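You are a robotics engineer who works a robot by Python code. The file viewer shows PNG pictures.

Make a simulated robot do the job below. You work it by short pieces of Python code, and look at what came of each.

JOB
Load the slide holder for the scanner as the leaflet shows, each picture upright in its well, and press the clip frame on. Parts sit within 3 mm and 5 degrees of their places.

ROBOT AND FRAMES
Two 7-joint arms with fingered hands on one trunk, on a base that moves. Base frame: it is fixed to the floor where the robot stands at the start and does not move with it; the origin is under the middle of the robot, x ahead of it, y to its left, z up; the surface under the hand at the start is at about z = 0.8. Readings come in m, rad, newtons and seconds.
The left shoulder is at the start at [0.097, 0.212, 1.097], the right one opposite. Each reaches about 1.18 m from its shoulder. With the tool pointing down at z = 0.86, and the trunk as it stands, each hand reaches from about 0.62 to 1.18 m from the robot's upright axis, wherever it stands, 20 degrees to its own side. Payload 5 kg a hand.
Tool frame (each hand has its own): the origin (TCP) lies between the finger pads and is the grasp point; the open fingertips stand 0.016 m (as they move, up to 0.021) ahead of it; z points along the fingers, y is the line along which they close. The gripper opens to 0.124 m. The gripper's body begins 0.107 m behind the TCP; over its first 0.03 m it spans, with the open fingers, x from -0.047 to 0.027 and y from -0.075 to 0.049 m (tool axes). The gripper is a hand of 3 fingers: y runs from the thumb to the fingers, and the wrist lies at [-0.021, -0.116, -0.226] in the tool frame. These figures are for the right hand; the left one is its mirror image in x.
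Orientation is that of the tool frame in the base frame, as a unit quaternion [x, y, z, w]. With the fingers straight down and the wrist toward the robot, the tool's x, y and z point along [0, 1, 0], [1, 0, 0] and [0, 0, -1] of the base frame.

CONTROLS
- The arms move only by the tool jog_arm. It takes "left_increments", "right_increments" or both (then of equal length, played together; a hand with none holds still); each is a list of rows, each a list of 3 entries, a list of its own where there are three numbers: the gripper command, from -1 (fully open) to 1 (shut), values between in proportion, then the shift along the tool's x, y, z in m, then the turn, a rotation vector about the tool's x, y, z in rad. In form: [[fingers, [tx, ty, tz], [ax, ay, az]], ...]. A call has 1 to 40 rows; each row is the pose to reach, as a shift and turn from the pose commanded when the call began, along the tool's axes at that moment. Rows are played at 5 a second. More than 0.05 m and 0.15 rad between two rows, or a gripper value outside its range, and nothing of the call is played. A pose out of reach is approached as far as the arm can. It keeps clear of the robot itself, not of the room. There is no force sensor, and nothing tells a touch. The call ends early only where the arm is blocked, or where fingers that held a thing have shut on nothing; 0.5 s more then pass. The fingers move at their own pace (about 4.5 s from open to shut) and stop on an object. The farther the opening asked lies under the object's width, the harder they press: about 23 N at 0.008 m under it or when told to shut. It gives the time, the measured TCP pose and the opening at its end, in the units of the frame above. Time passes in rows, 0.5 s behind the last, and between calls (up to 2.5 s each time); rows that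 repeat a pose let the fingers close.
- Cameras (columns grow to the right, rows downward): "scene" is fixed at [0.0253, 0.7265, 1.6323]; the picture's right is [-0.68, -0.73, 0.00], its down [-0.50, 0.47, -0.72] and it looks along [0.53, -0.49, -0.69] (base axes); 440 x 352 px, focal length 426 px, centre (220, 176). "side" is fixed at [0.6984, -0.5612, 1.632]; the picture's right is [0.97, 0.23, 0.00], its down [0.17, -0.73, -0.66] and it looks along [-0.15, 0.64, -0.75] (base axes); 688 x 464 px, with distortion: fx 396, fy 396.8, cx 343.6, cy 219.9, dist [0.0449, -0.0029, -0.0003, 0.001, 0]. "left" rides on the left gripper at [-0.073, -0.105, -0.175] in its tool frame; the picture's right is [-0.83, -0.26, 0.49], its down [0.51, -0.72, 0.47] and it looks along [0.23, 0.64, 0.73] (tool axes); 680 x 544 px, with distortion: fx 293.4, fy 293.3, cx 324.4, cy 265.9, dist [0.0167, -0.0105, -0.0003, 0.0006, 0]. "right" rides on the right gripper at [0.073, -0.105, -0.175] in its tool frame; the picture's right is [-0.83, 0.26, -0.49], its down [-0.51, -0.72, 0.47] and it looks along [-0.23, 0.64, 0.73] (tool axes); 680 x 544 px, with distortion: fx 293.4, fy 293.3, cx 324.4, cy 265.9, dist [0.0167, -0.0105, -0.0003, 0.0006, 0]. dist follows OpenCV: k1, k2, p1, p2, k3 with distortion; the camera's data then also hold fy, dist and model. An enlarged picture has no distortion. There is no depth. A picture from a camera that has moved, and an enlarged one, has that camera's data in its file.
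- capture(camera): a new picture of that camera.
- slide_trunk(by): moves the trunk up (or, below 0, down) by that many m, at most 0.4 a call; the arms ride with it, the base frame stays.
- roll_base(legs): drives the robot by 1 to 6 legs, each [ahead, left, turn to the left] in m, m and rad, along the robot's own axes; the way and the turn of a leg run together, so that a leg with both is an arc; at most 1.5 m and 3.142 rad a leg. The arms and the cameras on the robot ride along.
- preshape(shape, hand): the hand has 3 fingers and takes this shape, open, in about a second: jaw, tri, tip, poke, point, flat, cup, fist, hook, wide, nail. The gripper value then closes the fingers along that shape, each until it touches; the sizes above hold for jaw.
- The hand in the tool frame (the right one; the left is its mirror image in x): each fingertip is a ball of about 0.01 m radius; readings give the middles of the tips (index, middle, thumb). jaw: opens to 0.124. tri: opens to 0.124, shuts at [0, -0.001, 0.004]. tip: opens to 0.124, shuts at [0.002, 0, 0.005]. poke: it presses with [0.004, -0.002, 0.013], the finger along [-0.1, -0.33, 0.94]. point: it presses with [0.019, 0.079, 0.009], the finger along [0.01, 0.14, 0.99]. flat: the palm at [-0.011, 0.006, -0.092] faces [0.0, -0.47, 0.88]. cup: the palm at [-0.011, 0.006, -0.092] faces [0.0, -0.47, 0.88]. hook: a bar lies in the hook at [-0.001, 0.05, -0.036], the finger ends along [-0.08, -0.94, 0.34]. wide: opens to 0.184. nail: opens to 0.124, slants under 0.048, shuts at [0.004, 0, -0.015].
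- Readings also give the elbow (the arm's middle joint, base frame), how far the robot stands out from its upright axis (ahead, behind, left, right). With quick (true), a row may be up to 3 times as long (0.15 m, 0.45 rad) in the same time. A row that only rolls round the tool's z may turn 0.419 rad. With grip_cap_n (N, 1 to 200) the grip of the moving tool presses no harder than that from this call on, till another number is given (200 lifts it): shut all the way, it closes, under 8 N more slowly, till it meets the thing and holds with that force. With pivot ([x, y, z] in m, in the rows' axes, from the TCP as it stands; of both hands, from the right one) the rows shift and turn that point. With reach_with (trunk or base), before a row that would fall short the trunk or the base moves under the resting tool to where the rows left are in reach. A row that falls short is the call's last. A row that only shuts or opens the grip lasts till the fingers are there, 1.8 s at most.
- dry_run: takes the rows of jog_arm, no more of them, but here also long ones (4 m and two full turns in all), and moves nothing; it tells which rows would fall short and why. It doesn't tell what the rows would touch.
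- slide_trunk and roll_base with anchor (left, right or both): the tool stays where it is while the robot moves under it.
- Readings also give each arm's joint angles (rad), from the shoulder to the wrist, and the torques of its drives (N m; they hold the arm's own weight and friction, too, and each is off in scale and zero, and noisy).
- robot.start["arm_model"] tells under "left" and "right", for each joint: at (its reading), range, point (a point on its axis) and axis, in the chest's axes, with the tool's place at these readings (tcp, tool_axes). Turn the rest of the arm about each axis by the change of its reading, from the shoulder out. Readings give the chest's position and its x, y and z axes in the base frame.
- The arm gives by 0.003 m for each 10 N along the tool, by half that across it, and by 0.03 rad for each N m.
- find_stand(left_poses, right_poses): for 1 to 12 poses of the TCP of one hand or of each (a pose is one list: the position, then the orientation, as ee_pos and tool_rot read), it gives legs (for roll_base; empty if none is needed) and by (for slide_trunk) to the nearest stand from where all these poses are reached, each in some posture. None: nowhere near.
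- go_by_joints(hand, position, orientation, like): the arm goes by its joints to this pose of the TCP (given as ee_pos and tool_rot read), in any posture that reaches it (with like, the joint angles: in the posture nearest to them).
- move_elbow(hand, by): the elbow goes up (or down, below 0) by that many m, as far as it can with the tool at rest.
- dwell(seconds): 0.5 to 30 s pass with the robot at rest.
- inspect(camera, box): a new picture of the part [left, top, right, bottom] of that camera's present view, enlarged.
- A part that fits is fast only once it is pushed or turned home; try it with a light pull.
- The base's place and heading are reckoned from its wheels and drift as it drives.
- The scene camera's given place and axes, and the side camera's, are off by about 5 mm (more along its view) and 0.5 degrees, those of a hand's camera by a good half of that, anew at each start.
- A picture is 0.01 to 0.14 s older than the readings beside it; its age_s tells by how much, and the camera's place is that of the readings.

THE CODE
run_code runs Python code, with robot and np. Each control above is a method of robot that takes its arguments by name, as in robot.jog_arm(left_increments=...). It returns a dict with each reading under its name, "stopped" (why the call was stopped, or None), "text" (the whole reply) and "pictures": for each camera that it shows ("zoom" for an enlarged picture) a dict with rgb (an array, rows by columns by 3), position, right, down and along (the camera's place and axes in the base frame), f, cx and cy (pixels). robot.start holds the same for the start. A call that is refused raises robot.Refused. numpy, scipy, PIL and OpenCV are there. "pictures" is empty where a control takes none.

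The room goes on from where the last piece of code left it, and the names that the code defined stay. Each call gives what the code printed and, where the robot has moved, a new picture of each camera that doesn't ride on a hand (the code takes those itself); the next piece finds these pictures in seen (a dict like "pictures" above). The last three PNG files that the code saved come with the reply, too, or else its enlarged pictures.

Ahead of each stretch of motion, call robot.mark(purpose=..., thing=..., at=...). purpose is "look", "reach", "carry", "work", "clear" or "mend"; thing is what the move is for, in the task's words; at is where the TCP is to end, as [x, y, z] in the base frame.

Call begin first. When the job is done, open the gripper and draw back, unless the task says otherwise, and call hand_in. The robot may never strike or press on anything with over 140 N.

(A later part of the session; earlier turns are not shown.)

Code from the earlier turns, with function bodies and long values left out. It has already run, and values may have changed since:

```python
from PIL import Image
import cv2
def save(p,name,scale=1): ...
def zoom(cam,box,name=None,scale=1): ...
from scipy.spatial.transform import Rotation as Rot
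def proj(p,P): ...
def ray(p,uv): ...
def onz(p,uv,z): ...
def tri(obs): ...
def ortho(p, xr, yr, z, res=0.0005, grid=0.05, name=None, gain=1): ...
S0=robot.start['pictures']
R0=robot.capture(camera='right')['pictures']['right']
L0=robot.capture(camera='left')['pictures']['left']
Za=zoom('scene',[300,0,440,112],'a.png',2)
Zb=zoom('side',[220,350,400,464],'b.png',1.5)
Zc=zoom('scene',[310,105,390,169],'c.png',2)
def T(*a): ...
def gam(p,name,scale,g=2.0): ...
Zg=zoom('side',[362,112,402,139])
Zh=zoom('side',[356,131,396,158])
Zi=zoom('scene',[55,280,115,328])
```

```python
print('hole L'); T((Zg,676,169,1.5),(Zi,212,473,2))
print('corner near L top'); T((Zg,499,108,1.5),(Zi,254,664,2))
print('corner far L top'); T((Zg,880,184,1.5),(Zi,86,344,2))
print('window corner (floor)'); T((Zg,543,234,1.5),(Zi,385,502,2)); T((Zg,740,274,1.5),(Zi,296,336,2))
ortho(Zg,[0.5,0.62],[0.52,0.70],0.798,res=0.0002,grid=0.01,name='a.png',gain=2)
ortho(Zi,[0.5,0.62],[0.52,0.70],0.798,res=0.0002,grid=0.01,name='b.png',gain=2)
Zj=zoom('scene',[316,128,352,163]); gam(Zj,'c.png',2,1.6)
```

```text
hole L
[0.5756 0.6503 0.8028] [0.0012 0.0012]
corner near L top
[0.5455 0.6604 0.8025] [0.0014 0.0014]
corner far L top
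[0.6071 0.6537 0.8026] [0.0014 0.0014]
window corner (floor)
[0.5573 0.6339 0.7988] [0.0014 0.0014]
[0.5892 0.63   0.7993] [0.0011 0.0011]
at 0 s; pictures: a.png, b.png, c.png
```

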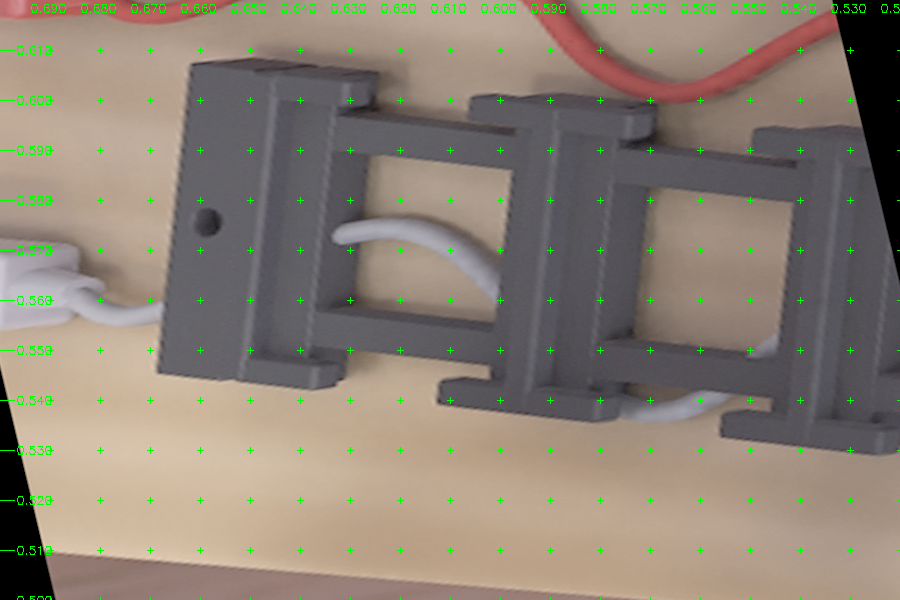

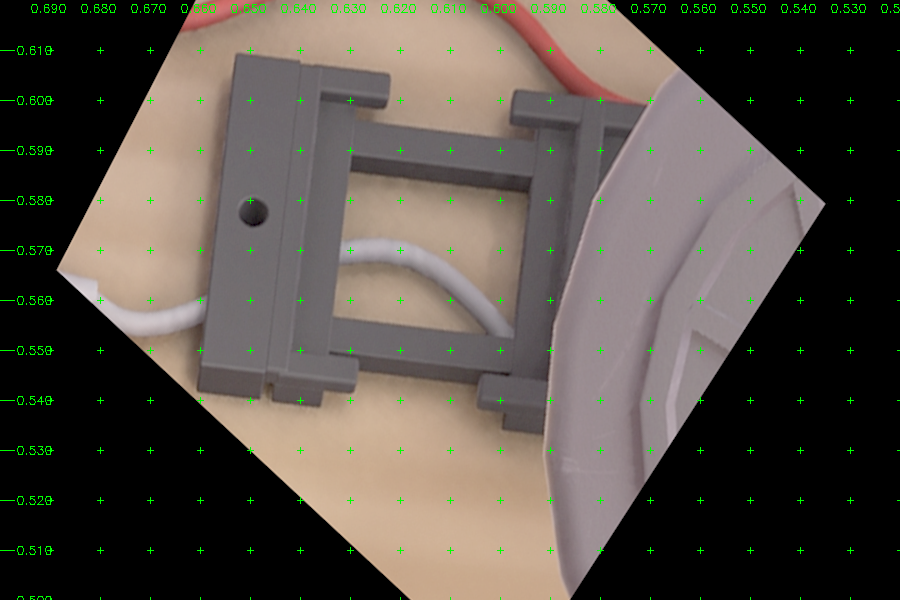

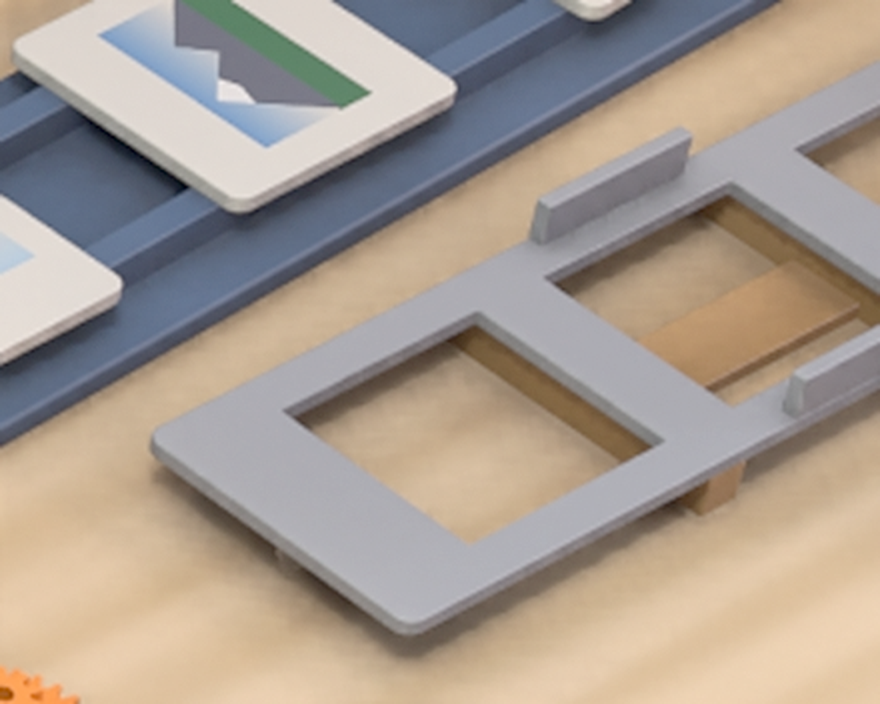

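```python
Zk=zoom('side',[0,0,420,283],'a.png',1.6)
Zl=zoom('side',[0,180,420,463],'b.png',1.6)
Zm=zoom('scene',[240,150,440,352],'c.png',2)
def Rtool(yaw,tilt=0.0,roll=0.0):
    # yaw: direction of tool y in base (rad); z down
    y=np.array([np.cos(yaw),np.sin(yaw),0]); z=np.array([0,0,-1.]); x=np.cross(y,z)
    return Rot.from_matrix(np.stack([x,y,z],1))*Rot.from_rotvec([tilt,0,0])*Rot.from_rotvec([0,roll,0])
d=np.deg2rad
def pose(p,yaw): return list(map(float,p))+list(map(float,Rtool(d(yaw)).as_quat()))
A=pose((0.586,-0.33,0.805),-92);B=pose((0.572,0.614,0.805),-6.3);C=pose((0.615,0,0.805),88);D=pose((0.566,0.555,0.805),-6.3)
E=pose((0.592,-0.248,0.805),85);F=pose((0.559,0.496,0.805),-6.3);G=pose((0.507,-0.26,0.805),-7);H=D
def fs(n,**k):
    try:
        r=robot.find_stand(**k); print(n,r['text'])
    except Exception as e: print(n,e)
for n,P in zip('ABCDEFG',[A,B,C,D,E,F,G]):
    fs('L'+n,left_poses=[P]); fs('R'+n,right_poses=[P])
fs('Lall',left_poses=[A,B,C,D,E,F,G]); fs('Rall',right_poses=[A,B,C,D,E,F,G])
fs('mix',left_poses=[A,B],right_poses=[C,D,E,F,G])
```

```text
LA legs: []
by: 0.1
RA legs: []
by: 0.0
LB legs: []
by: 0.0
RB legs: [[-0.075, 0.225, 0.0]]
by: 0.0
LC legs: []
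by: 0.0
RC legs: []
by: 0.0
LD legs: []
by: 0.0
RD legs: [[0.0, 0.075, 0.0], [0.0, 0.0, 0.262]]
by: 0.0
LE legs: [[0.0, -0.075, 0.0]]
by: 0.1
RE legs: []
by: 0.0
LF legs: []
by: 0.0
RF legs: [[0.0, 0.0, 0.262]]
by: 0.0
LG legs: []
by: 0.0
RG legs: [[-0.075, 0.0, 0.0]]
by: 0.0
Lall legs: [[0.0, -0.075, 0.0]]
by: 0.1
Rall legs: [[-0.075, 0.225, 0.0]]
by: 0.0
mix legs: [[0.225, 0.15, 0.0]]
by: 0.2
at 0 s; pictures: scene, side, a.png, b.png, c.png
```

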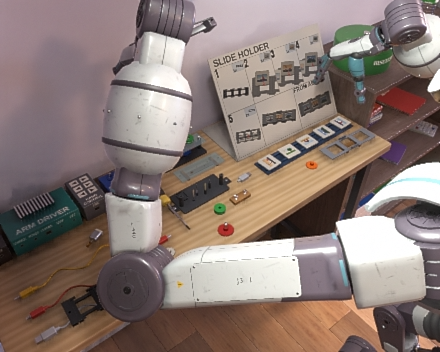

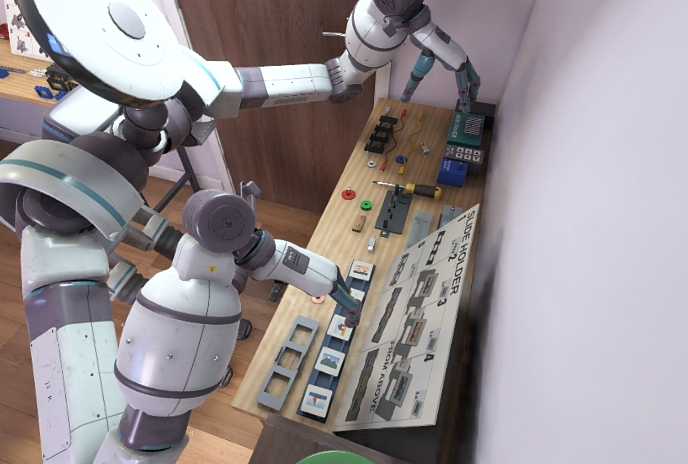

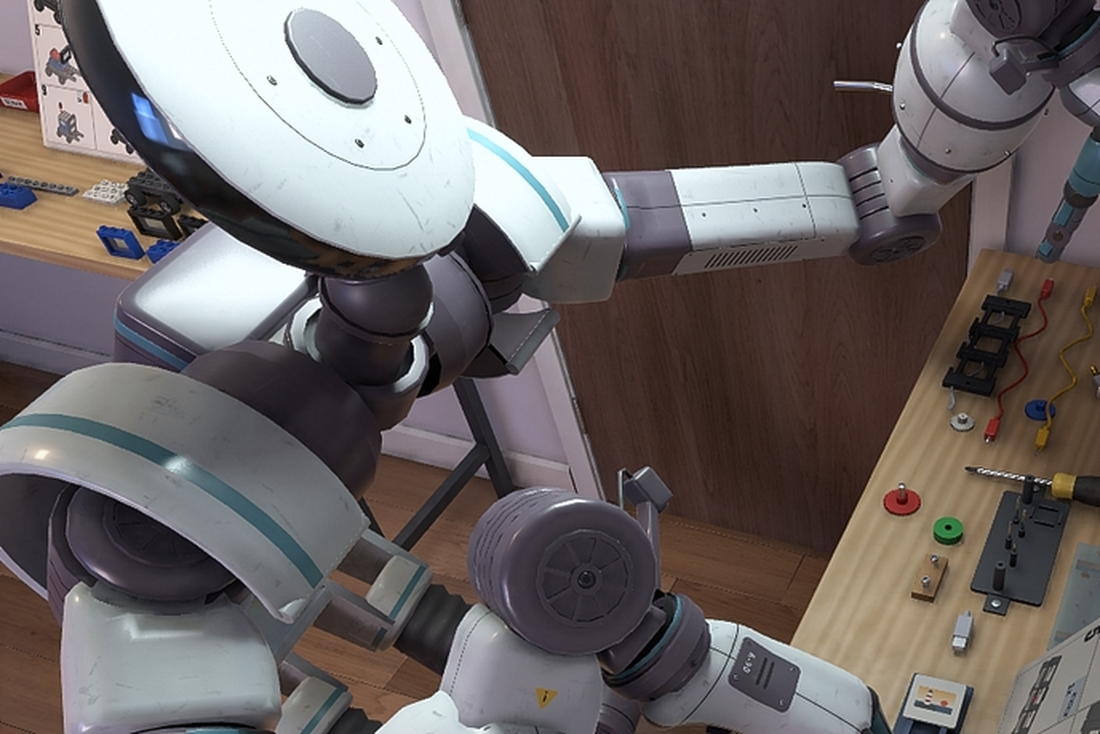

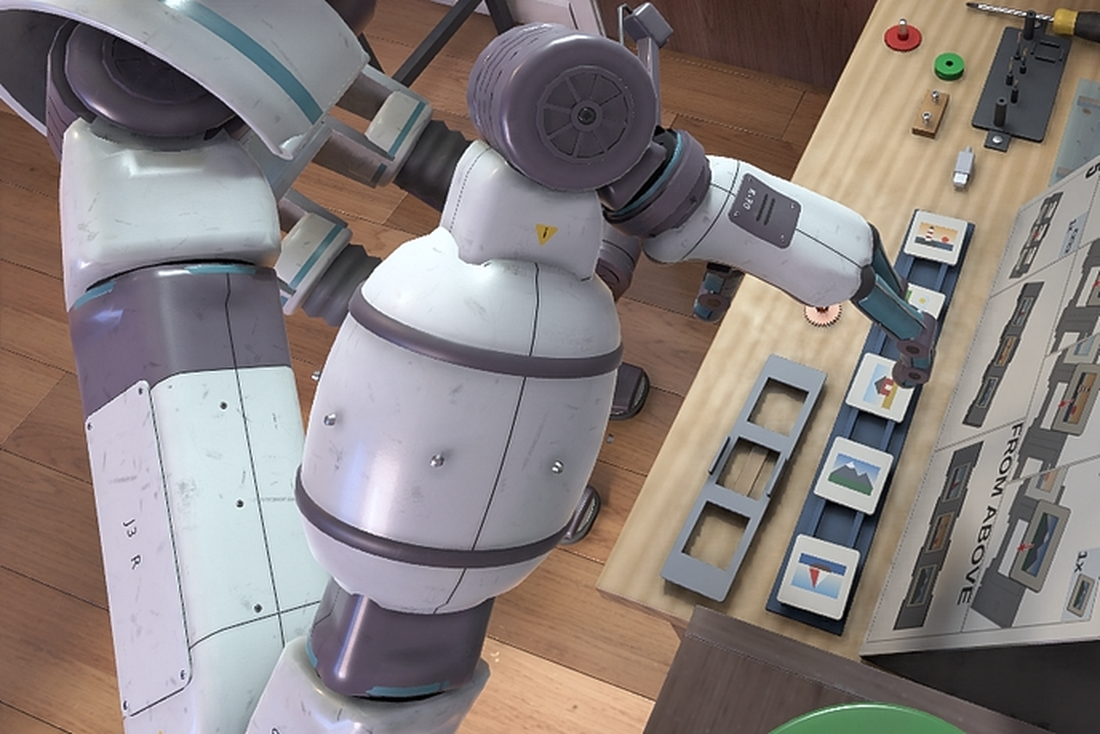

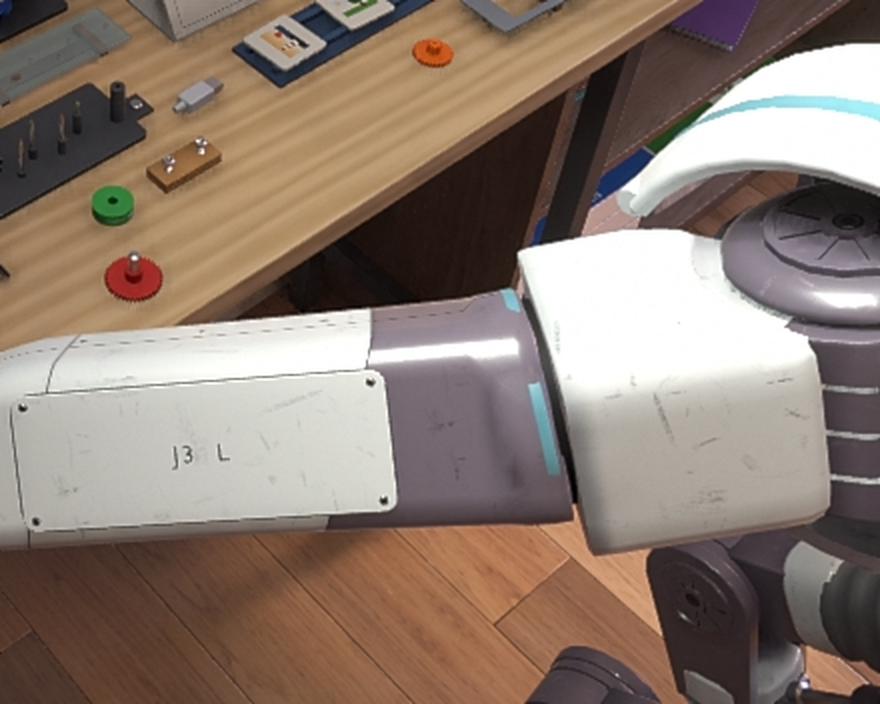

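```python
for uv in [(670,515),(820,553),(570,492),(390,455)]: print('floor',onz(Zk,np.array(uv)/1.6,0))
for z in (0.95,1.0,1.05): print('handle',onz(Zk,np.array((835,85))/1.6,z))
for uv in [(0,250),(130,280)]: print('other table',onz(Zk,np.array(uv)/1.6,0.75))
print('bench corners',onz(Zk,np.array((980,250))/1.6,0.792))
AM=robot.start['arm_model']
def fk(hand,q):
    m=AM[hand]; Rm=np.eye(3); t=np.zeros(3); pts=[]; axs=[]; Rs=[]
    for i in range(7):
        a=np.array(m['axis'][i]); a=a/np.linalg.norm(a); p=np.array(m['point'][i])
        pts.append(Rm@p+t); axs.append(Rm@a)
        Ri=Rot.from_rotvec(a*(q[i]-m['at'][i])).as_matrix()
        t=t+Rm@(p-Ri@p); Rm=Rm@Ri
    Rt=Rot.from_matrix(np.array(m['tool_axes']).T).as_matrix()
    return Rm@np.array(m['tcp'])+t, Rm@Rt, np.array(pts), np.array(axs)
def chest_of(r): return np.array(r['chest position']), np.array(r['chest axes']).T
def fkw(hand,q,ch):
    p,Rm,pts,axs=fk(hand,q); c,Rc=ch
    return c+Rc@p, Rc@Rm, c+pts@Rc.T, axs@Rc.T
ch0=chest_of(robot.start)
for h in ('left','right'):
    p,Rm,pts,axs=fkw(h,robot.start[h+'_joint angles'],ch0); print(p,Rot.from_matrix(Rm).as_quat()); print(np.round(pts,3)); print(np.round(axs,3))
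```

```text
floor [-1.32888632e-01  8.66037198e-01 -2.22044605e-16]
floor [ 2.15395590e-01  8.34503126e-01 -2.22044605e-16]
floor [-0.37512833  0.88142634  0.        ]
floor [-0.82926706  0.8973755   0.        ]
handle [0.26530928 0.91336141 0.95      ]
handle [0.2970608  0.80525573 1.        ]
handle [0.32881232 0.69715006 1.05      ]
other table [-0.95758378  0.50376621  0.75      ]
other table [-0.70734746  0.48047863  0.75      ]
bench corners [0.51375485 0.78456966 0.792     ]
[0.71293567 0.30233485 1.10599806] [ 7.06440928e-01  7.07771411e-01 -8.09369620e-04 -4.35820261e-04]
[[0.097 0.129 1.098]
 [0.097 0.213 1.098]
 [0.189 0.315 1.057]
 [0.425 0.545 0.989]
 [0.501 0.487 1.099]
 [0.598 0.324 1.332]
 [0.631 0.324 1.288]]
[[ 0.    -1.     0.   ]
 [ 0.404  0.     0.915]
 [-0.639 -0.716  0.282]
 [ 0.437 -0.639 -0.633]
 [-0.322  0.546 -0.774]
 [-0.482 -0.798 -0.363]
 [-0.6   -0.001  0.8  ]]
[ 0.55815032 -0.22211478  0.99182344] [ 0.70711452  0.7070979  -0.00091835 -0.00087455]
[[ 0.097 -0.127  1.098]
 [ 0.097 -0.211  1.098]
 [ 0.168 -0.324  1.045]
 [ 0.361 -0.579  0.94 ]
 [ 0.41  -0.478  1.033]
 [ 0.443 -0.243  1.218]
 [ 0.476 -0.243  1.174]]
[[ 0.    -1.     0.   ]
 [-0.601  0.    -0.8  ]
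 [ 0.491 -0.789 -0.369]
 [-0.319 -0.557  0.767]
 [ 0.108  0.782  0.614]
 [ 0.692 -0.503  0.518]
 [ 0.6   -0.    -0.8  ]]
at 0 s; pictures: none, as the robot has not moved
```

```python
from scipy.optimize import least_squares
def ik(hand,p,Rm,ch,q0,w=1e-3,target=None):
    rg=np.array(AM[hand]['range']); mid=rg.mean(1); half=(rg[:,1]-rg[:,0])/2
    def f(q):
        pp,RR,pts,_=fkw(hand,q,ch)
        reg=w*((q-mid)/half)**4 if target is None else w*(q-target)
        return np.r_[pp-p,0.3*Rot.from_matrix(RR@Rm.T).as_rotvec(),reg]
    s=least_squares(f,np.clip(q0,rg[:,0]+1e-3,rg[:,1]-1e-3),bounds=(rg[:,0],rg[:,1]),max_nfev=150)
    q=s.x; return q,np.linalg.norm(s.fun[:6]),np.minimum(q-rg[:,0],rg[:,1]-q).min(),fkw(hand,q,ch)[2][3]
def chest_h(dz,dx=0,dy=0,yaw=0):
    pit=d(35.6)*(1-dz/0.277); Rz=Rot.from_rotvec([0,0,yaw]).as_matrix()
    return Rz@np.array([0.081-0.25*dz,0,1.109+dz])+[dx,dy,0],Rz@Rot.from_rotvec([0,pit,0]).as_matrix()
qL=np.array(robot.start['left_joint angles'])
np.set_printoptions(precision=4,suppress=True,linewidth=160)
for dz,dx,dy in [(0.1,0,0),(0.2,0,0),(0.27,0,0),(0.2,0,-0.075),(0.27,0,-0.075)]:
    print(dz,dx,dy); ch=chest_h(dz,dx,dy)
    for n,P in zip('ABCEG',[A,B,C,E,G]):
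        best=None
        for j7 in (-1.5,0.6,2.3):
            q0=qL.copy(); q0[6]=j7; q0[5]=-1.5
            o=ik('left',np.array(P[:3]),Rot.from_quat(P[3:]).as_matrix(),ch,q0,w=1e-2)
            if best is None or (o[1]-0.01*o[2])<(best[1]-0.01*best[2]): best=o
        print(' ',n,np.round(best[0],2),'err %.4f margin %.2f'%best[1:3],np.round(best[3],2))
```

```text
0.1 0 0
  A [ 1.55  0.09 -1.44  1.55  1.28 -1.01 -0.21] err 0.0000 margin 0.49 [0.52 0.22 1.01]
  B [ 0.86  1.72 -0.96  1.87  1.42 -0.42  0.19] err 0.0000 margin 0.65 [0.07 0.69 1.25]
  C [ 1.82  0.3  -1.76  1.77  1.32 -2.01  3.  ] err 0.0128 margin 0.00 [0.54 0.32 1.12]
  E [ 1.81 -0.23 -1.78  1.3   1.41 -2.01  3.  ] err 0.0106 margin 0.00 [0.53 0.07 1.12]
  G [ 1.85  0.   -1.87  1.97  0.74 -1.58  1.96] err 0.0002 margin 0.40 [0.55 0.18 1.14]
0.2 0 0
  A [ 1.19  0.05 -1.43  1.38  1.24 -0.95 -0.39] err 0.0001 margin 0.45 [0.46 0.2  1.06]
  B [ 0.33  1.52 -0.71  1.71  1.28 -0.39  0.21] err 0.0000 margin 0.80 [0.08 0.69 1.26]
  C [ 1.54  0.23 -1.91  1.62  1.25 -1.84  3.  ] err 0.0011 margin 0.00 [0.51 0.29 1.2 ]
  E [ 1.52 -0.29 -1.94  1.13  1.38 -1.84  2.96] err 0.0008 margin 0.04 [0.49 0.04 1.19]
  G [ 1.28  0.06 -1.77  1.83  0.43 -1.59  1.73] err 0.0002 margin 0.42 [0.48 0.21 1.08]
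0.27 0 0
  A [ 0.95  0.01 -1.43  1.21  1.25 -0.88 -0.55] err 0.0001 margin 0.41 [0.42 0.18 1.1 ]
  B [ 0.24  1.37 -0.79  1.57  1.25 -0.38  0.13] err 0.0000 margin 0.94 [0.09 0.68 1.27]
  C [ 1.28  0.19 -1.93  1.46  1.16 -1.77  2.94] err 0.0006 margin 0.06 [0.48 0.27 1.22]
  E [ 1.15 -0.3  -1.82  0.94  1.09 -1.86  2.83] err 0.0007 margin 0.10 [0.43 0.04 1.18]
  G [ 0.76  0.09 -1.51  1.69  0.11 -1.54  1.41] err 0.0002 margin 0.47 [0.36 0.22 1.03]
0.2 0 -0.075
  A [ 1.14  0.2  -1.37  1.52  1.22 -0.99 -0.42] err 0.0000 margin 0.60 [0.45 0.2  1.04]
  B [-0.07  1.03  0.25  1.54  1.25 -0.91 -0.33] err 0.0000 margin 0.97 [0.03 0.55 1.07]
  C [ 1.61  0.35 -2.01  1.72  1.26 -1.76  2.99] err 0.0007 margin 0.01 [0.5  0.27 1.23]
  E [ 1.5  -0.11 -1.89  1.34  1.3  -1.88  3.  ] err 0.0014 margin 0.00 [0.51 0.05 1.18]
  G [ 1.28  0.22 -1.77  1.97  0.39 -1.58  1.72] err 0.0002 margin 0.43 [0.47 0.21 1.09]
0.27 0 -0.075
  A [ 0.9   0.15 -1.36  1.36  1.23 -0.94 -0.57] err 0.0000 margin 0.56 [0.41 0.18 1.08]
  B [-0.09  0.94  0.13  1.4   1.2  -0.87 -0.44] err 0.0000 margin 1.06 [0.04 0.52 1.1 ]
  C [ 1.26  0.34 -1.89  1.57  1.08 -1.78  2.9 ] err 0.0006 margin 0.11 [0.47 0.27 1.22]
  E [ 1.23 -0.14 -1.91  1.18  1.2  -1.81  2.92] err 0.0006 margin 0.08 [0.47 0.04 1.21]
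  G [ 0.39  0.14 -1.11  1.83 -0.14 -1.52  1.01] err 0.0001 margin 0.49 [0.22 0.17 0.94]
at 0 s; pictures: none, as the robot has not moved
```

```python
qR=np.array(robot.start['right_joint angles'])
for dz,dx,dy,yw in [(0.1,0,0.225,0),(0.2,0,0.225,0),(0.15,-0.05,0.225,0.15),(0.2,0,0.25,0.2),(0.2,0,0.15,0.3),(0.2,-0.05,0.25,0.25)]:
    print(dz,dx,dy,yw); ch=chest_h(dz,dx,dy,yw)
    for n,P in zip('ABCEFG',[A,B,C,E,F,G]):
        best=None
        for j7 in (-1.5,0.6,2.3):
            q0=qR.copy(); q0[6]=j7; q0[5]=-1.5; q0[3]=2
            o=ik('right',np.array(P[:3]),Rot.from_quat(P[3:]).as_matrix(),ch,q0,w=1e-2)
            if best is None or (o[1]-0.01*o[2])<(best[1]-0.01*best[2]): best=o
        print(' ',n,np.round(best[0],2),'err %.4f margin %.2f'%best[1:3],np.round(best[3],2))
for q in ([0,0,0,0.04,0,0,0],[0,0.1,0,1.0,0,0,0],[-0.3,0.15,0,1.6,1.0,-0.8,0.0]):
    p,Rm,pts,_=fkw('left',q,chest_h(0.2)); print(q,p,pts[[1,3,5]],Rm.T)
```

```text
0.1 0 0.225 0
  A [ 1.73  1.34 -1.68  1.97  0.9  -1.71  2.3 ] err 0.0003 margin 0.30 [ 0.21 -0.44  1.16]
  B [ 1.75 -0.26 -1.75  1.5   0.76 -1.66  1.91] err 0.0005 margin 0.14 [0.52 0.17 1.1 ]
  C [ 1.26  1.06 -1.05  1.89  1.72 -1.13 -0.91] err 0.0000 margin 0.62 [ 0.28 -0.39  1.05]
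  E [ 0.86  1.29 -0.6   1.67  1.94 -1.3  -1.35] err 0.0001 margin 0.71 [ 0.17 -0.44  1.08]
  F [ 1.88 -0.06 -1.87  1.82  0.84 -1.61  2.08] err 0.0003 margin 0.35 [0.55 0.07 1.15]
  G [ 0.85  1.76 -1.02  2.27  0.6  -0.67  1.25] err 0.0002 margin 0.24 [ 0.07 -0.46  1.26]
0.2 0 0.225 0
  A [ 1.22  1.22 -1.53  1.8   0.79 -1.61  2.33] err 0.0002 margin 0.40 [ 0.22 -0.42  1.21]
  B [ 1.21 -0.25 -1.64  1.33  0.42 -1.62  1.73] err 0.0004 margin 0.16 [0.44 0.16 1.07]
  C [ 0.89  0.95 -1.01  1.72  1.64 -1.09 -1.04] err 0.0000 margin 0.80 [ 0.27 -0.36  1.09]
  E [ 0.63  1.14 -0.66  1.49  1.85 -1.26 -1.46] err 0.0000 margin 0.74 [ 0.17 -0.41  1.12]
  F [ 1.35 -0.01 -1.79  1.66  0.54 -1.62  1.9 ] err 0.0002 margin 0.39 [0.49 0.05 1.11]
  G [ 0.28  1.56 -0.78  2.11  0.41 -0.66  1.31] err 0.0001 margin 0.41 [ 0.08 -0.46  1.28]
0.15 -0.05 0.225 0.15
  A [ 1.34  1.4  -1.47  1.83  0.87 -1.62  2.3 ] err 0.0002 margin 0.39 [ 0.21 -0.42  1.2 ]
  B [ 1.58 -0.09 -1.74  1.42  0.69 -1.57  1.87] err 0.0002 margin 0.31 [0.48 0.17 1.12]
  C [ 0.91  1.1  -0.83  1.75  1.71 -1.12 -1.02] err 0.0000 margin 0.76 [ 0.26 -0.36  1.07]
  E [ 0.43  1.25 -0.28  1.52  1.91 -1.3  -1.43] err 0.0001 margin 0.71 [ 0.17 -0.41  1.1 ]
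  F [ 1.66  0.13 -1.84  1.74  0.72 -1.57  2.  ] err 0.0002 margin 0.43 [0.51 0.07 1.15]
  G [ 0.71  1.77 -1.14  2.14  0.44 -0.58  1.46] err 0.0001 margin 0.37 [ 0.1  -0.45  1.32]
0.2 0 0.25 0.2
  A [ 0.63  1.49 -1.01  1.85  0.81 -1.5   2.36] err 0.0002 margin 0.51 [ 0.23 -0.4   1.25]
  B [ 1.39 -0.01 -1.78  1.52  0.62 -1.6   1.97] err 0.0002 margin 0.39 [0.52 0.18 1.13]
  C [ 0.44  1.14 -0.55  1.8   1.67 -1.08 -1.08] err 0.0000 margin 0.72 [ 0.26 -0.35  1.1 ]
  E [-0.08  1.2   0.08  1.52  1.87 -1.28 -1.52] err 0.0000 margin 0.73 [ 0.17 -0.39  1.13]
  F [ 1.43  0.22 -1.85  1.82  0.6  -1.62  2.06] err 0.0002 margin 0.39 [0.55 0.07 1.15]
  G [ 0.67  1.8  -1.41  2.11  0.08 -0.5   1.79] err 0.0001 margin 0.40 [ 0.16 -0.42  1.38]
0.2 0 0.15 0.3
  A [ 0.53  1.5  -0.95  1.99  0.85 -1.6   2.55] err 0.0003 margin 0.41 [ 0.29 -0.48  1.25]
  B [ 1.36 -0.11 -1.71  1.29  0.61 -1.59  1.92] err 0.0003 margin 0.29 [0.5  0.17 1.12]
  C [ 0.43  1.14 -0.58  1.9   1.56 -0.98 -0.87] err 0.0000 margin 0.61 [ 0.32 -0.42  1.1 ]
  E [ 0.89  1.6  -1.36  1.73  2.33 -0.76 -1.6 ] err 0.0002 margin 0.54 [ 0.27 -0.49  1.3 ]
  F [ 1.45  0.12 -1.84  1.65  0.67 -1.62  2.09] err 0.0002 margin 0.39 [0.55 0.08 1.16]
  G [ 0.64  1.79 -1.44  2.27  0.01 -0.73  1.94] err 0.0002 margin 0.24 [ 0.23 -0.5   1.37]
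0.2 -0.05 0.25 0.25
  A [ 0.74  1.47 -1.09  1.75  0.85 -1.48  2.32] err 0.0002 margin 0.52 [ 0.22 -0.39  1.25]
  B [ 1.39  0.06 -1.73  1.46  0.61 -1.55  1.9 ] err 0.0002 margin 0.45 [0.48 0.18 1.13]
  C [ 0.47  1.12 -0.52  1.69  1.7  -1.11 -1.13] err 0.0000 margin 0.83 [ 0.25 -0.33  1.1 ]
  E [ 0.02  1.2   0.01  1.41  1.89 -1.31 -1.55] err 0.0001 margin 0.70 [ 0.17 -0.37  1.13]
  F [ 1.41  0.29 -1.79  1.76  0.59 -1.58  1.98] err 0.0002 margin 0.43 [0.5  0.06 1.15]
  G [ 0.66  1.79 -1.37  2.04  0.18 -0.48  1.74] err 0.0001 margin 0.47 [ 0.14 -0.41  1.37]
[0, 0, 0, 0.04, 0, 0, 0] [-0.1661  0.1904  0.1534] [[ 0.0507  0.2117  1.3056]
 [ 0.0038  0.2117  0.8281]
 [-0.0902  0.2118  0.3952]] [[ 0.0001  1.      0.    ]
 [ 0.712  -0.     -0.7022]
 [-0.7022  0.     -0.712 ]]
[0, 0.1, 0, 1.0, 0, 0, 0] [0.4595 0.2821 0.3044] [[0.0507 0.2117 1.3056]
 [0.0042 0.2595 0.8305]
 [0.3052 0.2864 0.5065]] [[ 0.0172  0.995   0.0983]
 [ 0.9833 -0.0347  0.1788]
 [ 0.1813  0.0936 -0.979 ]]
[-0.3, 0.15, 0, 1.6, 1.0, -0.8, 0.0] [0.3268 0.1146 0.4751] [[ 0.0507  0.2117  1.3056]
 [-0.1327  0.2832  0.8681]
 [ 0.2508  0.2866  0.6463]] [[-0.3201  0.6599 -0.6798]
 [ 0.9317  0.0893 -0.352 ]
 [-0.1715 -0.746  -0.6435]]
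at 0 s; pictures: none, as the robot has not moved
```

```python
from scipy.ndimage import map_coordinates, gaussian_filter
def edge_pts(img,a,b,half=6,n=40,t0=0.08,t1=0.92,sig=1.0):
    a=np.array(a,float);b=np.array(b,float);u=(b-a)/np.linalg.norm(b-a);nn=np.array([-u[1],u[0]])
    s=np.arange(-half,half+0.01,0.25); out=[]
    for t in np.linspace(t0,t1,n):
        c=a+t*(b-a); prof=0
        for o in (-1,0,1):
            P=c+o*u+s[:,None]*nn
            prof=prof+np.stack([map_coordinates(img[...,k],[P[:,1],P[:,0]],order=1,mode='nearest') for k in range(3)],-1)/3
        if not(2<c[0]<img.shape[1]-3 and 2<c[1]<img.shape[0]-3): continue
        g=np.linalg.norm(np.gradient(gaussian_filter(prof,(sig*4,0),mode='nearest'),axis=0),axis=1)*4
        i=int(np.argmax(g))
        if i<2 or i>len(s)-3: continue
        dd=0.5*(g[i-1]-g[i+1])/(g[i-1]-2*g[i]+g[i+1]-1e-9)
        out.append(np.r_[c+(s[i]+dd*0.25)*nn,g[i]])
    return np.array(out)
def fit_line(E,tol=0.7):
    P=E[:,:2];w=np.minimum(E[:,2],15); best=None
    for i in range(len(P)):
        for j in range(i+4,len(P)):
            u=P[j]-P[i];u/=np.linalg.norm(u);r=np.abs((P-P[i])@np.array([-u[1],u[0]])); sc=(w*np.maximum(0,1-(r/tol)**2)).sum()
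            if best is None or sc>best[0]: best=(sc,r<tol)
    m=best[1];W=w[m];c=(P[m]*W[:,None]).sum(0)/W.sum();_,_,V=np.linalg.svd((P[m]-c)*np.sqrt(W)[:,None]);nn=V[1]
    return np.r_[nn,-nn@c],m
def refine_quad(p,Q,half=6):
    img=p['rgb'].astype(float);Q=np.array(Q,float)
    for h in (half,3):
        Ls=[];fr=[];EP=[]
        for i in range(4):
            E=edge_pts(img,Q[i],Q[(i+1)%4],h); l,m=fit_line(E); Ls.append(l); fr.append(int(m.sum())); EP.append(E[m,:2])
        Q=np.array([(lambda x:x[:2]/x[2])(np.cross(Ls[i-1],Ls[i])) for i in range(4)])
    return Q,fr,EP
# slide frame: u = picture right, v = picture up ; yaw = direction of picture-up
PIC=np.array([[-0.018,0.012,0],[0.018,0.012,0],[0.018,-0.012,0],[-0.018,-0.012,0]])
def Rup(yaw): return Rot.from_rotvec([0,0,yaw-np.pi/2]).as_matrix()
def rect(p,c,Rm,hw=0.03,hh=None,res=0.0002):
    hh=hh or hw
    us=np.arange(-hw,hw+1e-9,res);vs=np.arange(hh,-hh-1e-9,-res);U,V=np.meshgrid(us,vs)
    P=np.array(c)+U[...,None]*Rm[:,0]+V[...,None]*Rm[:,1];uv=proj(p,P).astype(np.float32)
    return cv2.remap(p['rgb'],uv[...,0],uv[...,1],cv2.INTER_CUBIC)
def zoom_at(cam,pts,pad=0,full=None,minw=0):
    full=full or robot.capture(camera=cam)['pictures'][cam]
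    uv=proj(full,np.array(pts));Hh,Ww=full['rgb'].shape[:2]
    lo=uv.min(0)-pad;hi=uv.max(0)+pad;c=(lo+hi)/2;w=max(hi[0]-lo[0],(hi[1]-lo[1])*Ww/Hh,minw);h=w*Hh/Ww
    box=[max(0,c[0]-w/2),max(0,c[1]-h/2),min(Ww,c[0]+w/2),min(Hh,c[1]+h/2)]
    z=zoom(cam,np.round(box)); z['cam']=cam; return z
def sq(c,h): return np.array(c)+np.array([[h,h,0],[h,-h,0],[-h,h,0],[-h,-h,0]])
SL={'light':[0.615,-0.004,0.803,d(88)],'tree':[0.608,-0.088,0.803,d(-6)],'house':[0.60,-0.168,0.803,d(175)],'mount':[0.592,-0.248,0.803,d(85)],'boat':[0.586,-0.33,0.803,d(-92)]}
ZS={};rows=[]
for cam,full in (('side',S0['side']),('scene',S0['scene']),('right',R0)):
    row=[]
    for k,s in SL.items():
        z=zoom_at(cam,sq(s[:3],0.033),full=full);ZS[cam,k]=z
        row.append(rect(z,s[:3],Rup(s[3]),res=0.00025))
    rows.append(np.hstack(row))
Image.fromarray(np.vstack(rows)).save('a.png')
```

```text
at 0 s; pictures: a.png
```

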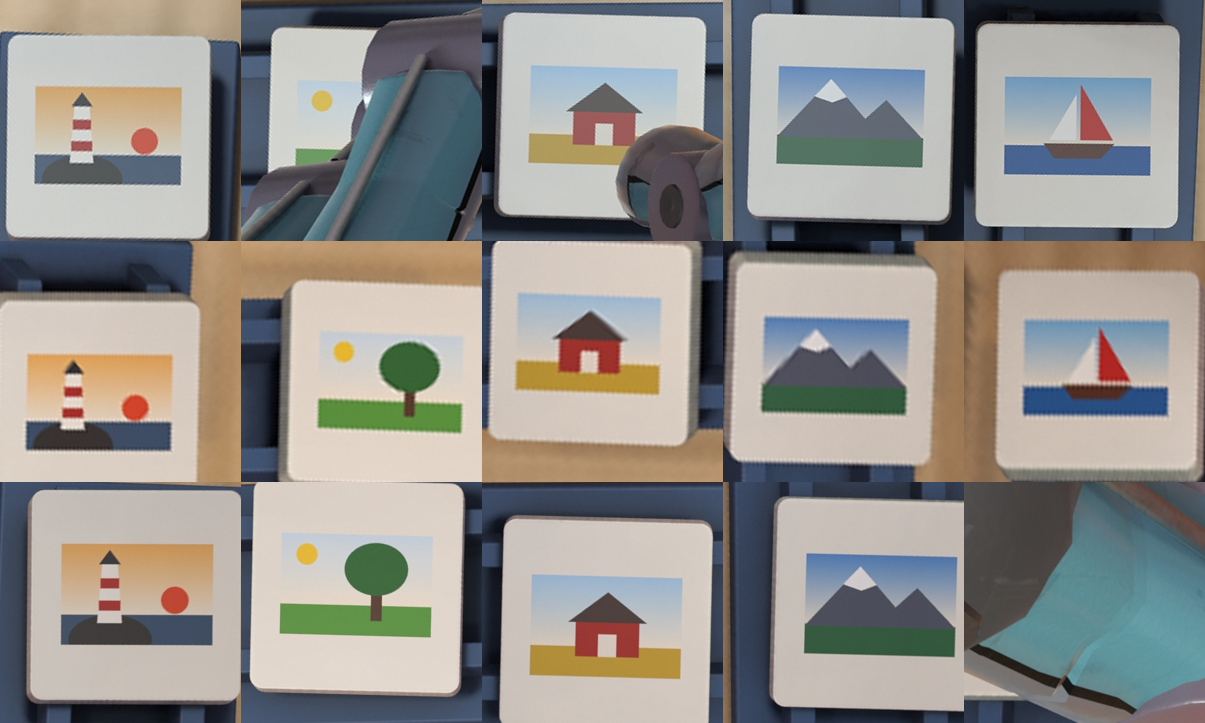

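```python
init={('side','light'):(108,135),('side','mount'):(851-723,117),('side','boat'):(1078-964,126),
('scene','light'):(99,402-241),('scene','tree'):(391-241,381-241),('scene','house'):(589-482,343-241),('scene','mount'):(835-723,366-241),('scene','boat'):(1096-964,368-241),
('right','light'):(137,594-482),('right','tree'):(356-241,585-482),('right','house'):(606-482,627-482),('right','mount'):(881-723,605-482)}
def meta(p): return {k:v for k,v in p.items() if k!='rgb'}
OBS=[];TPL={}
def planar_fit(p,Q,loc,z):
    W=np.array([onz(p,q,z) for q in Q]);c=W.mean(0);a=(W-c)[:,0]+1j*(W-c)[:,1];l=loc-loc.mean(0);b=l[:,0]+1j*l[:,1]
    s=(a*b.conj()).sum()/(abs(b)**2).sum(); return c,np.angle(s)+np.pi/2,abs(s),np.abs(a-s*b).max()
for (cam,k),(u,v) in init.items():
    s=SL[k];Rm=Rup(s[3]-(d(1.5) if k in('tree','house','mount') else 0));z=ZS[cam,k]
    c=np.array(s[:3])+Rup(s[3])@[(u-120)*0.00025,-(v-120)*0.00025,0]
    Q,fr,_=refine_quad(z,proj(z,c+(PIC*(1.04 if cam=='right' else 1))@Rm.T))
    c,yw,sc,e=planar_fit(z,Q,PIC,s[2]);print(cam,k,c,np.rad2deg(yw).round(2),round(sc,4),round(e*1000,2),fr)
    OBS.append(dict(p=meta(z),cam=cam,grp='start',obj=k,loc=PIC,uv=Q))
    if cam=='side' or (cam=='right' and k not in TPL): TPL[k]=rect(z,c,Rup(yw)*sc,0.021,0.015,res=0.00025)
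HP={'start':(np.array(robot.start['right_ee_pos']),Rot.from_quat(robot.start['right_tool_rot']).as_matrix(),0)}
print(R0['position'],R0['right'],R0['down'],R0['along'])
```

```text
side light [ 0.6118 -0.0077  0.803 ] 87.5 1.0155 0.03 [40, 40, 40, 39]
side mount [ 0.5939 -0.2472  0.803 ] 83.45 1.0154 0.03 [40, 39, 40, 38]
side boat [ 0.5878 -0.3286  0.803 ] 267.44 1.0154 0.02 [40, 40, 40, 40]
scene light [ 0.6093 -0.014   0.803 ] 87.47 1.0033 0.19 [40, 39, 40, 39]
scene tree [ 0.6021 -0.0947  0.803 ] -7.85 1.0001 0.18 [40, 33, 40, 36]
scene house [ 0.5952 -0.1711  0.803 ] 173.14 0.9978 0.17 [40, 36, 40, 40]
scene mount [ 0.5897 -0.2488  0.803 ] 83.5 0.9996 0.23 [40, 38, 40, 36]
scene boat [ 0.5831 -0.3283  0.803 ] 267.48 0.999 0.19 [40, 39, 40, 37]
right light [ 0.6192 -0.0022  0.803 ] 87.7 1.0522 0.08 [40, 40, 40, 40]
right tree [ 0.6124 -0.0872  0.803 ] -7.43 1.05 0.07 [40, 37, 40, 37]
right house [ 0.606  -0.1676  0.803 ] 173.54 1.0467 0.06 [40, 39, 40, 38]
right mount [ 0.6011 -0.2495  0.803 ] 83.54 1.0449 0.08 [40, 39, 40, 39]
[ 0.4529 -0.1499  1.1671] [ 0.2626 -0.8304  0.4914] [-0.7215 -0.5071 -0.4716] [ 0.6407 -0.2307 -0.7323]
at 0 s; pictures: none, as the robot has not moved
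```

```python
robot.mark(purpose='reach',thing='sailboat slide',at=[0.588,-0.329,0.812])
r=robot.slide_trunk(by=0.2); print(r['text']); last=r
ch=chest_of(r)
```

```text
time_s: 3.0
left_ee_pos: [0.7139, 0.301, 1.3037]
left_tool_rot: [0.707, 0.707, -0.002, 0.001]
left_width: 0.1235
left_shape: jaw
left_fingertips: [[-0.0094, 0.071, 0.0041], [0.0156, 0.0707, 0.0054], [-0.0002, -0.0719, 0.0018]]
left_joint angles: [1.546, 0.737, -0.426, 1.883, 0.939, -1.986, 0.578]
left_joint torques: [25.46, 11.06, 12.84, 2.11, 0.2, 1.81, 0.31]
left_elbow: [0.4063, 0.5224, 1.186]
right_ee_pos: [0.5593, -0.2229, 1.1913]
right_tool_rot: [0.707, 0.707, 0.0, 0.0]
right_width: 0.1236
right_shape: jaw
right_fingertips: [[0.0083, 0.0709, 0.0035], [-0.0161, 0.0724, 0.0044], [0.0002, -0.0718, 0.0024]]
right_joint angles: [1.33, 0.892, -0.49, 2.388, 1.04, -1.962, 0.984]
right_joint torques: [24.46, 11.3, 8.55, -0.81, -0.73, 0.53, 0.28]
right_elbow: [0.332, -0.5742, 1.1434]
trunk travel left (down, up): [-0.486, 0.077]
robot x, y, heading: [-0.0035, 0.0038, -0.001]
stands out: [0.81, 0.26, 0.619, 0.666]
chest position: [0.0384, -0.0002, 1.3046]
chest axes: [[0.9302, 0.0, -0.3671], [0.0, 1.0, 0.0], [0.3671, 0.0, 0.9302]]
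at 3 s; pictures: scene, side
```

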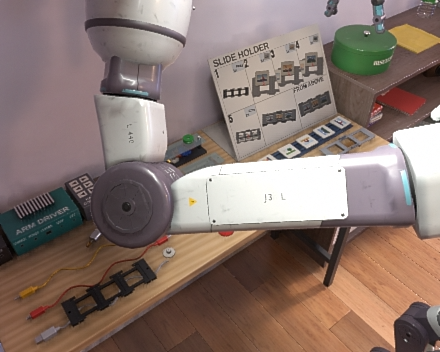

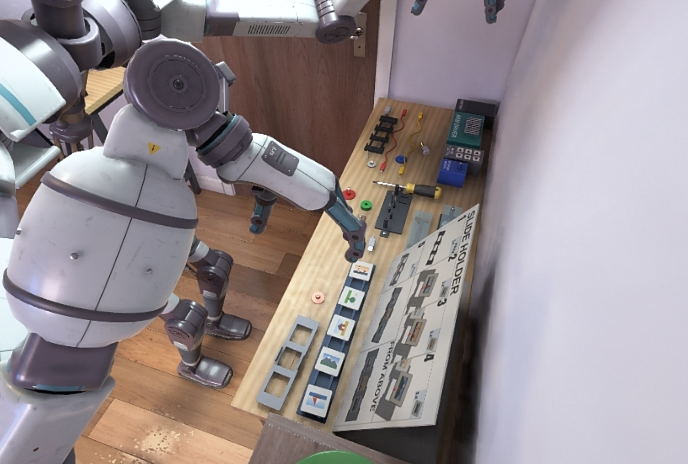

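```python
def find_slide(z,k,c,Rm,search=0.014,scale=1.0):
    im=rect(z,c,Rm*scale,0.021+search,0.015+search,res=0.00025)
    m=cv2.matchTemplate(im,TPL[k],cv2.TM_CCOEFF_NORMED);_,mx,_,l=cv2.minMaxLoc(m)
    c2=np.array(c)+scale*Rm@[l[0]*0.00025-search,-(l[1]*0.00025-search),0]
    Q0=proj(z,c2+scale*PIC@Rm.T)
    Q,fr,EP=refine_quad(z,Q0,half=8); return Q,fr,mx,EP
def hp(r): return np.array(r['right_ee_pos']),Rot.from_quat(r['right_tool_rot']).as_matrix()
def observe(cam,keys,grp,zz=None,add=True):
    rr=robot.capture(camera=cam);full=rr['pictures'][cam]
    for k in keys:
        s=SL[k];c=np.array(s[:3]); 
        if zz: c[2]=zz
        try:
            z=zoom_at(cam,sq(c,0.033),full=full);ZS[cam,k]=z
            Q,fr,mx,_=find_slide(z,k,c,Rup(s[3]))
        except Exception as e: print(cam,k,'fail',repr(e)[:60]); continue
        c2,yw,sc,e=planar_fit(z,Q,PIC,c[2]); ok=mx>0.8 and min(fr)>=25 and e<0.0004
        print(cam,k,c2,np.rad2deg(yw).round(2),round(sc,4),round(e*1000,2),fr,round(mx,2),ok)
        if ok and add: OBS.append(dict(p=meta(z),cam=cam,grp=grp,obj=k,loc=PIC,uv=Q))
    return full
observe('side',['tree','house'],'up')
f=observe('right',list(SL),'up',zz=0.812); save(f,'c.png')
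Hs1=zoom('scene',[58,277,118,327]);gam(Hs1,'a.png',2)
Hs2=zoom('scene',[100,254,160,304]);gam(Hs2,'b.png',2)
for P,q0 in [((0.27,0.35,0.72),[-0.3,0.2,0,2.0,0,-1.0,0]),((0.25,0.36,0.62),[-0.3,0.2,0,2.0,0,-1.0,0]),((0.25,0.36,0.5),[-0.3,0.2,0,2.0,0,-1.0,0])]:
    o=ik('left',np.array(P),Rtool(0).as_matrix(),ch,np.array(q0),target=np.array(q0)); print(o)
for dx,dy,yw in [(-0.04,0.22,0.15),(-0.04,0.22,0.0),(-0.05,0.2,0.2)]:
    Rz=Rot.from_rotvec([0,0,yw]).as_matrix();c2=(Rz@ch[0]+[dx,dy,0],Rz@ch[1]);print(dx,dy,yw)
    for n,P,j7 in zip('ABCEFG',[A,B,C,E,F,G],[2.3,1.9,-1,-1.4,2,1.5]):
        q0=qR.copy(); q0[6]=j7; q0[5]=-1.5; q0[3]=2
        o=ik('right',np.array(P[:3]),Rot.from_quat(P[3:]).as_matrix(),c2,q0,w=1e-2)
        print(' ',n,np.round(o[0],2),'err %.4f margin %.2f'%o[1:3],np.round(o[3],2))
```

```text
side tree [ 0.6052 -0.0898  0.803 ] -7.57 1.0161 0.04 [40, 36, 40, 38] 0.97 True
side house [ 0.5989 -0.1678  0.803 ] 173.45 1.0172 0.03 [40, 40, 40, 38] 0.97 True
right light [ 0.6154 -0.005   0.812 ] 87.61 1.0178 0.06 [40, 40, 40, 40] 0.97 True
right tree [ 0.6089 -0.0873  0.812 ] -7.46 1.0174 0.04 [40, 35, 40, 36] 0.97 True
right house [ 0.6027 -0.1652  0.812 ] 173.52 1.0142 0.04 [40, 40, 40, 39] 0.98 True
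right mount [ 0.5979 -0.2446  0.812 ] 83.52 1.0142 0.06 [40, 39, 40, 39] 0.96 True
right boat [ 0.592  -0.3257  0.812 ] 267.49 1.012 0.06 [40, 39, 40, 40] 0.98 True
(array([-0.5605,  0.3259,  0.3115,  2.4079,  0.4081, -0.8684,  0.0568]), np.float64(4.087216409017247e-06), np.float64(0.1053853715612294), array([-0.285 ,  0.3751,  1.0032]))
(array([-0.5535,  0.3479,  0.2138,  2.1836,  0.3605, -0.6401,  0.0551]), np.float64(4.279049968166492e-06), np.float64(0.3297009950169576), array([-0.2803,  0.3818,  1.0016]))
(array([-0.4292,  0.3567,  0.0862,  1.8795,  0.303 , -0.4397,  0.0689]), np.float64(4.874195550010017e-06), np.float64(0.6337754874201633), array([-0.2406,  0.3815,  0.9615]))
-0.04 0.22 0.15
  A [ 1.29  1.36 -1.4   1.8   0.83 -1.58  2.34] err 0.0002 margin 0.43 [ 0.23 -0.42  1.22]
  B [ 1.55 -0.11 -1.69  1.36  0.56 -1.57  1.82] err 0.0002 margin 0.29 [0.46 0.17 1.11]
  C [ 0.94  1.06 -0.81  1.72  1.67 -1.09 -1.05] err 0.0000 margin 0.80 [ 0.26 -0.36  1.09]
  E [ 0.51  1.2  -0.29  1.49  1.86 -1.27 -1.46] err 0.0000 margin 0.73 [ 0.17 -0.41  1.12]
  F [ 1.63  0.13 -1.8   1.68  0.61 -1.58  1.96] err 0.0002 margin 0.43 [0.5  0.06 1.14]
  G [ 0.72  1.7  -1.12  2.1   0.3  -0.59  1.57] err 0.0001 margin 0.41 [ 0.12 -0.45  1.33]
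-0.04 0.22 0.0
  A [ 1.51  1.17 -1.59  1.73  0.82 -1.61  2.31] err 0.0002 margin 0.40 [ 0.22 -0.42  1.2 ]
  B [ 1.44 -0.26 -1.62  1.26  0.44 -1.57  1.68] err 0.0005 margin 0.14 [0.41 0.17 1.08]
  C [ 1.16  0.9  -1.03  1.64  1.66 -1.12 -1.06] err 0.0000 margin 0.88 [ 0.26 -0.35  1.08]
  E [ 0.97  1.11 -0.76  1.42  1.86 -1.28 -1.46] err 0.0001 margin 0.73 [ 0.17 -0.41  1.12]
  F [ 1.56 -0.02 -1.75  1.6   0.54 -1.58  1.84] err 0.0002 margin 0.38 [0.46 0.05 1.11]
  G [ 0.34  1.46 -0.52  2.06  0.54 -0.74  1.12] err 0.0000 margin 0.45 [ 0.05 -0.47  1.23]
-0.05 0.2 0.2
  A [ 1.25  1.39 -1.37  1.81  0.84 -1.59  2.38] err 0.0002 margin 0.42 [ 0.24 -0.43  1.23]
  B [ 1.56 -0.1  -1.68  1.31  0.58 -1.56  1.82] err 0.0002 margin 0.31 [0.46 0.17 1.11]
  C [ 0.89  1.07 -0.75  1.73  1.65 -1.08 -1.02] err 0.0000 margin 0.79 [ 0.27 -0.37  1.09]
  E [ 0.39  1.2  -0.17  1.52  1.85 -1.26 -1.43] err 0.0000 margin 0.75 [ 0.17 -0.42  1.12]
  F [ 1.63  0.14 -1.79  1.65  0.62 -1.57  1.96] err 0.0002 margin 0.43 [0.5  0.06 1.14]
  G [ 0.76  1.72 -1.19  2.13  0.26 -0.62  1.64] err 0.0001 margin 0.39 [ 0.14 -0.47  1.34]
at 3 s; pictures: c.png, a.png, b.png
```

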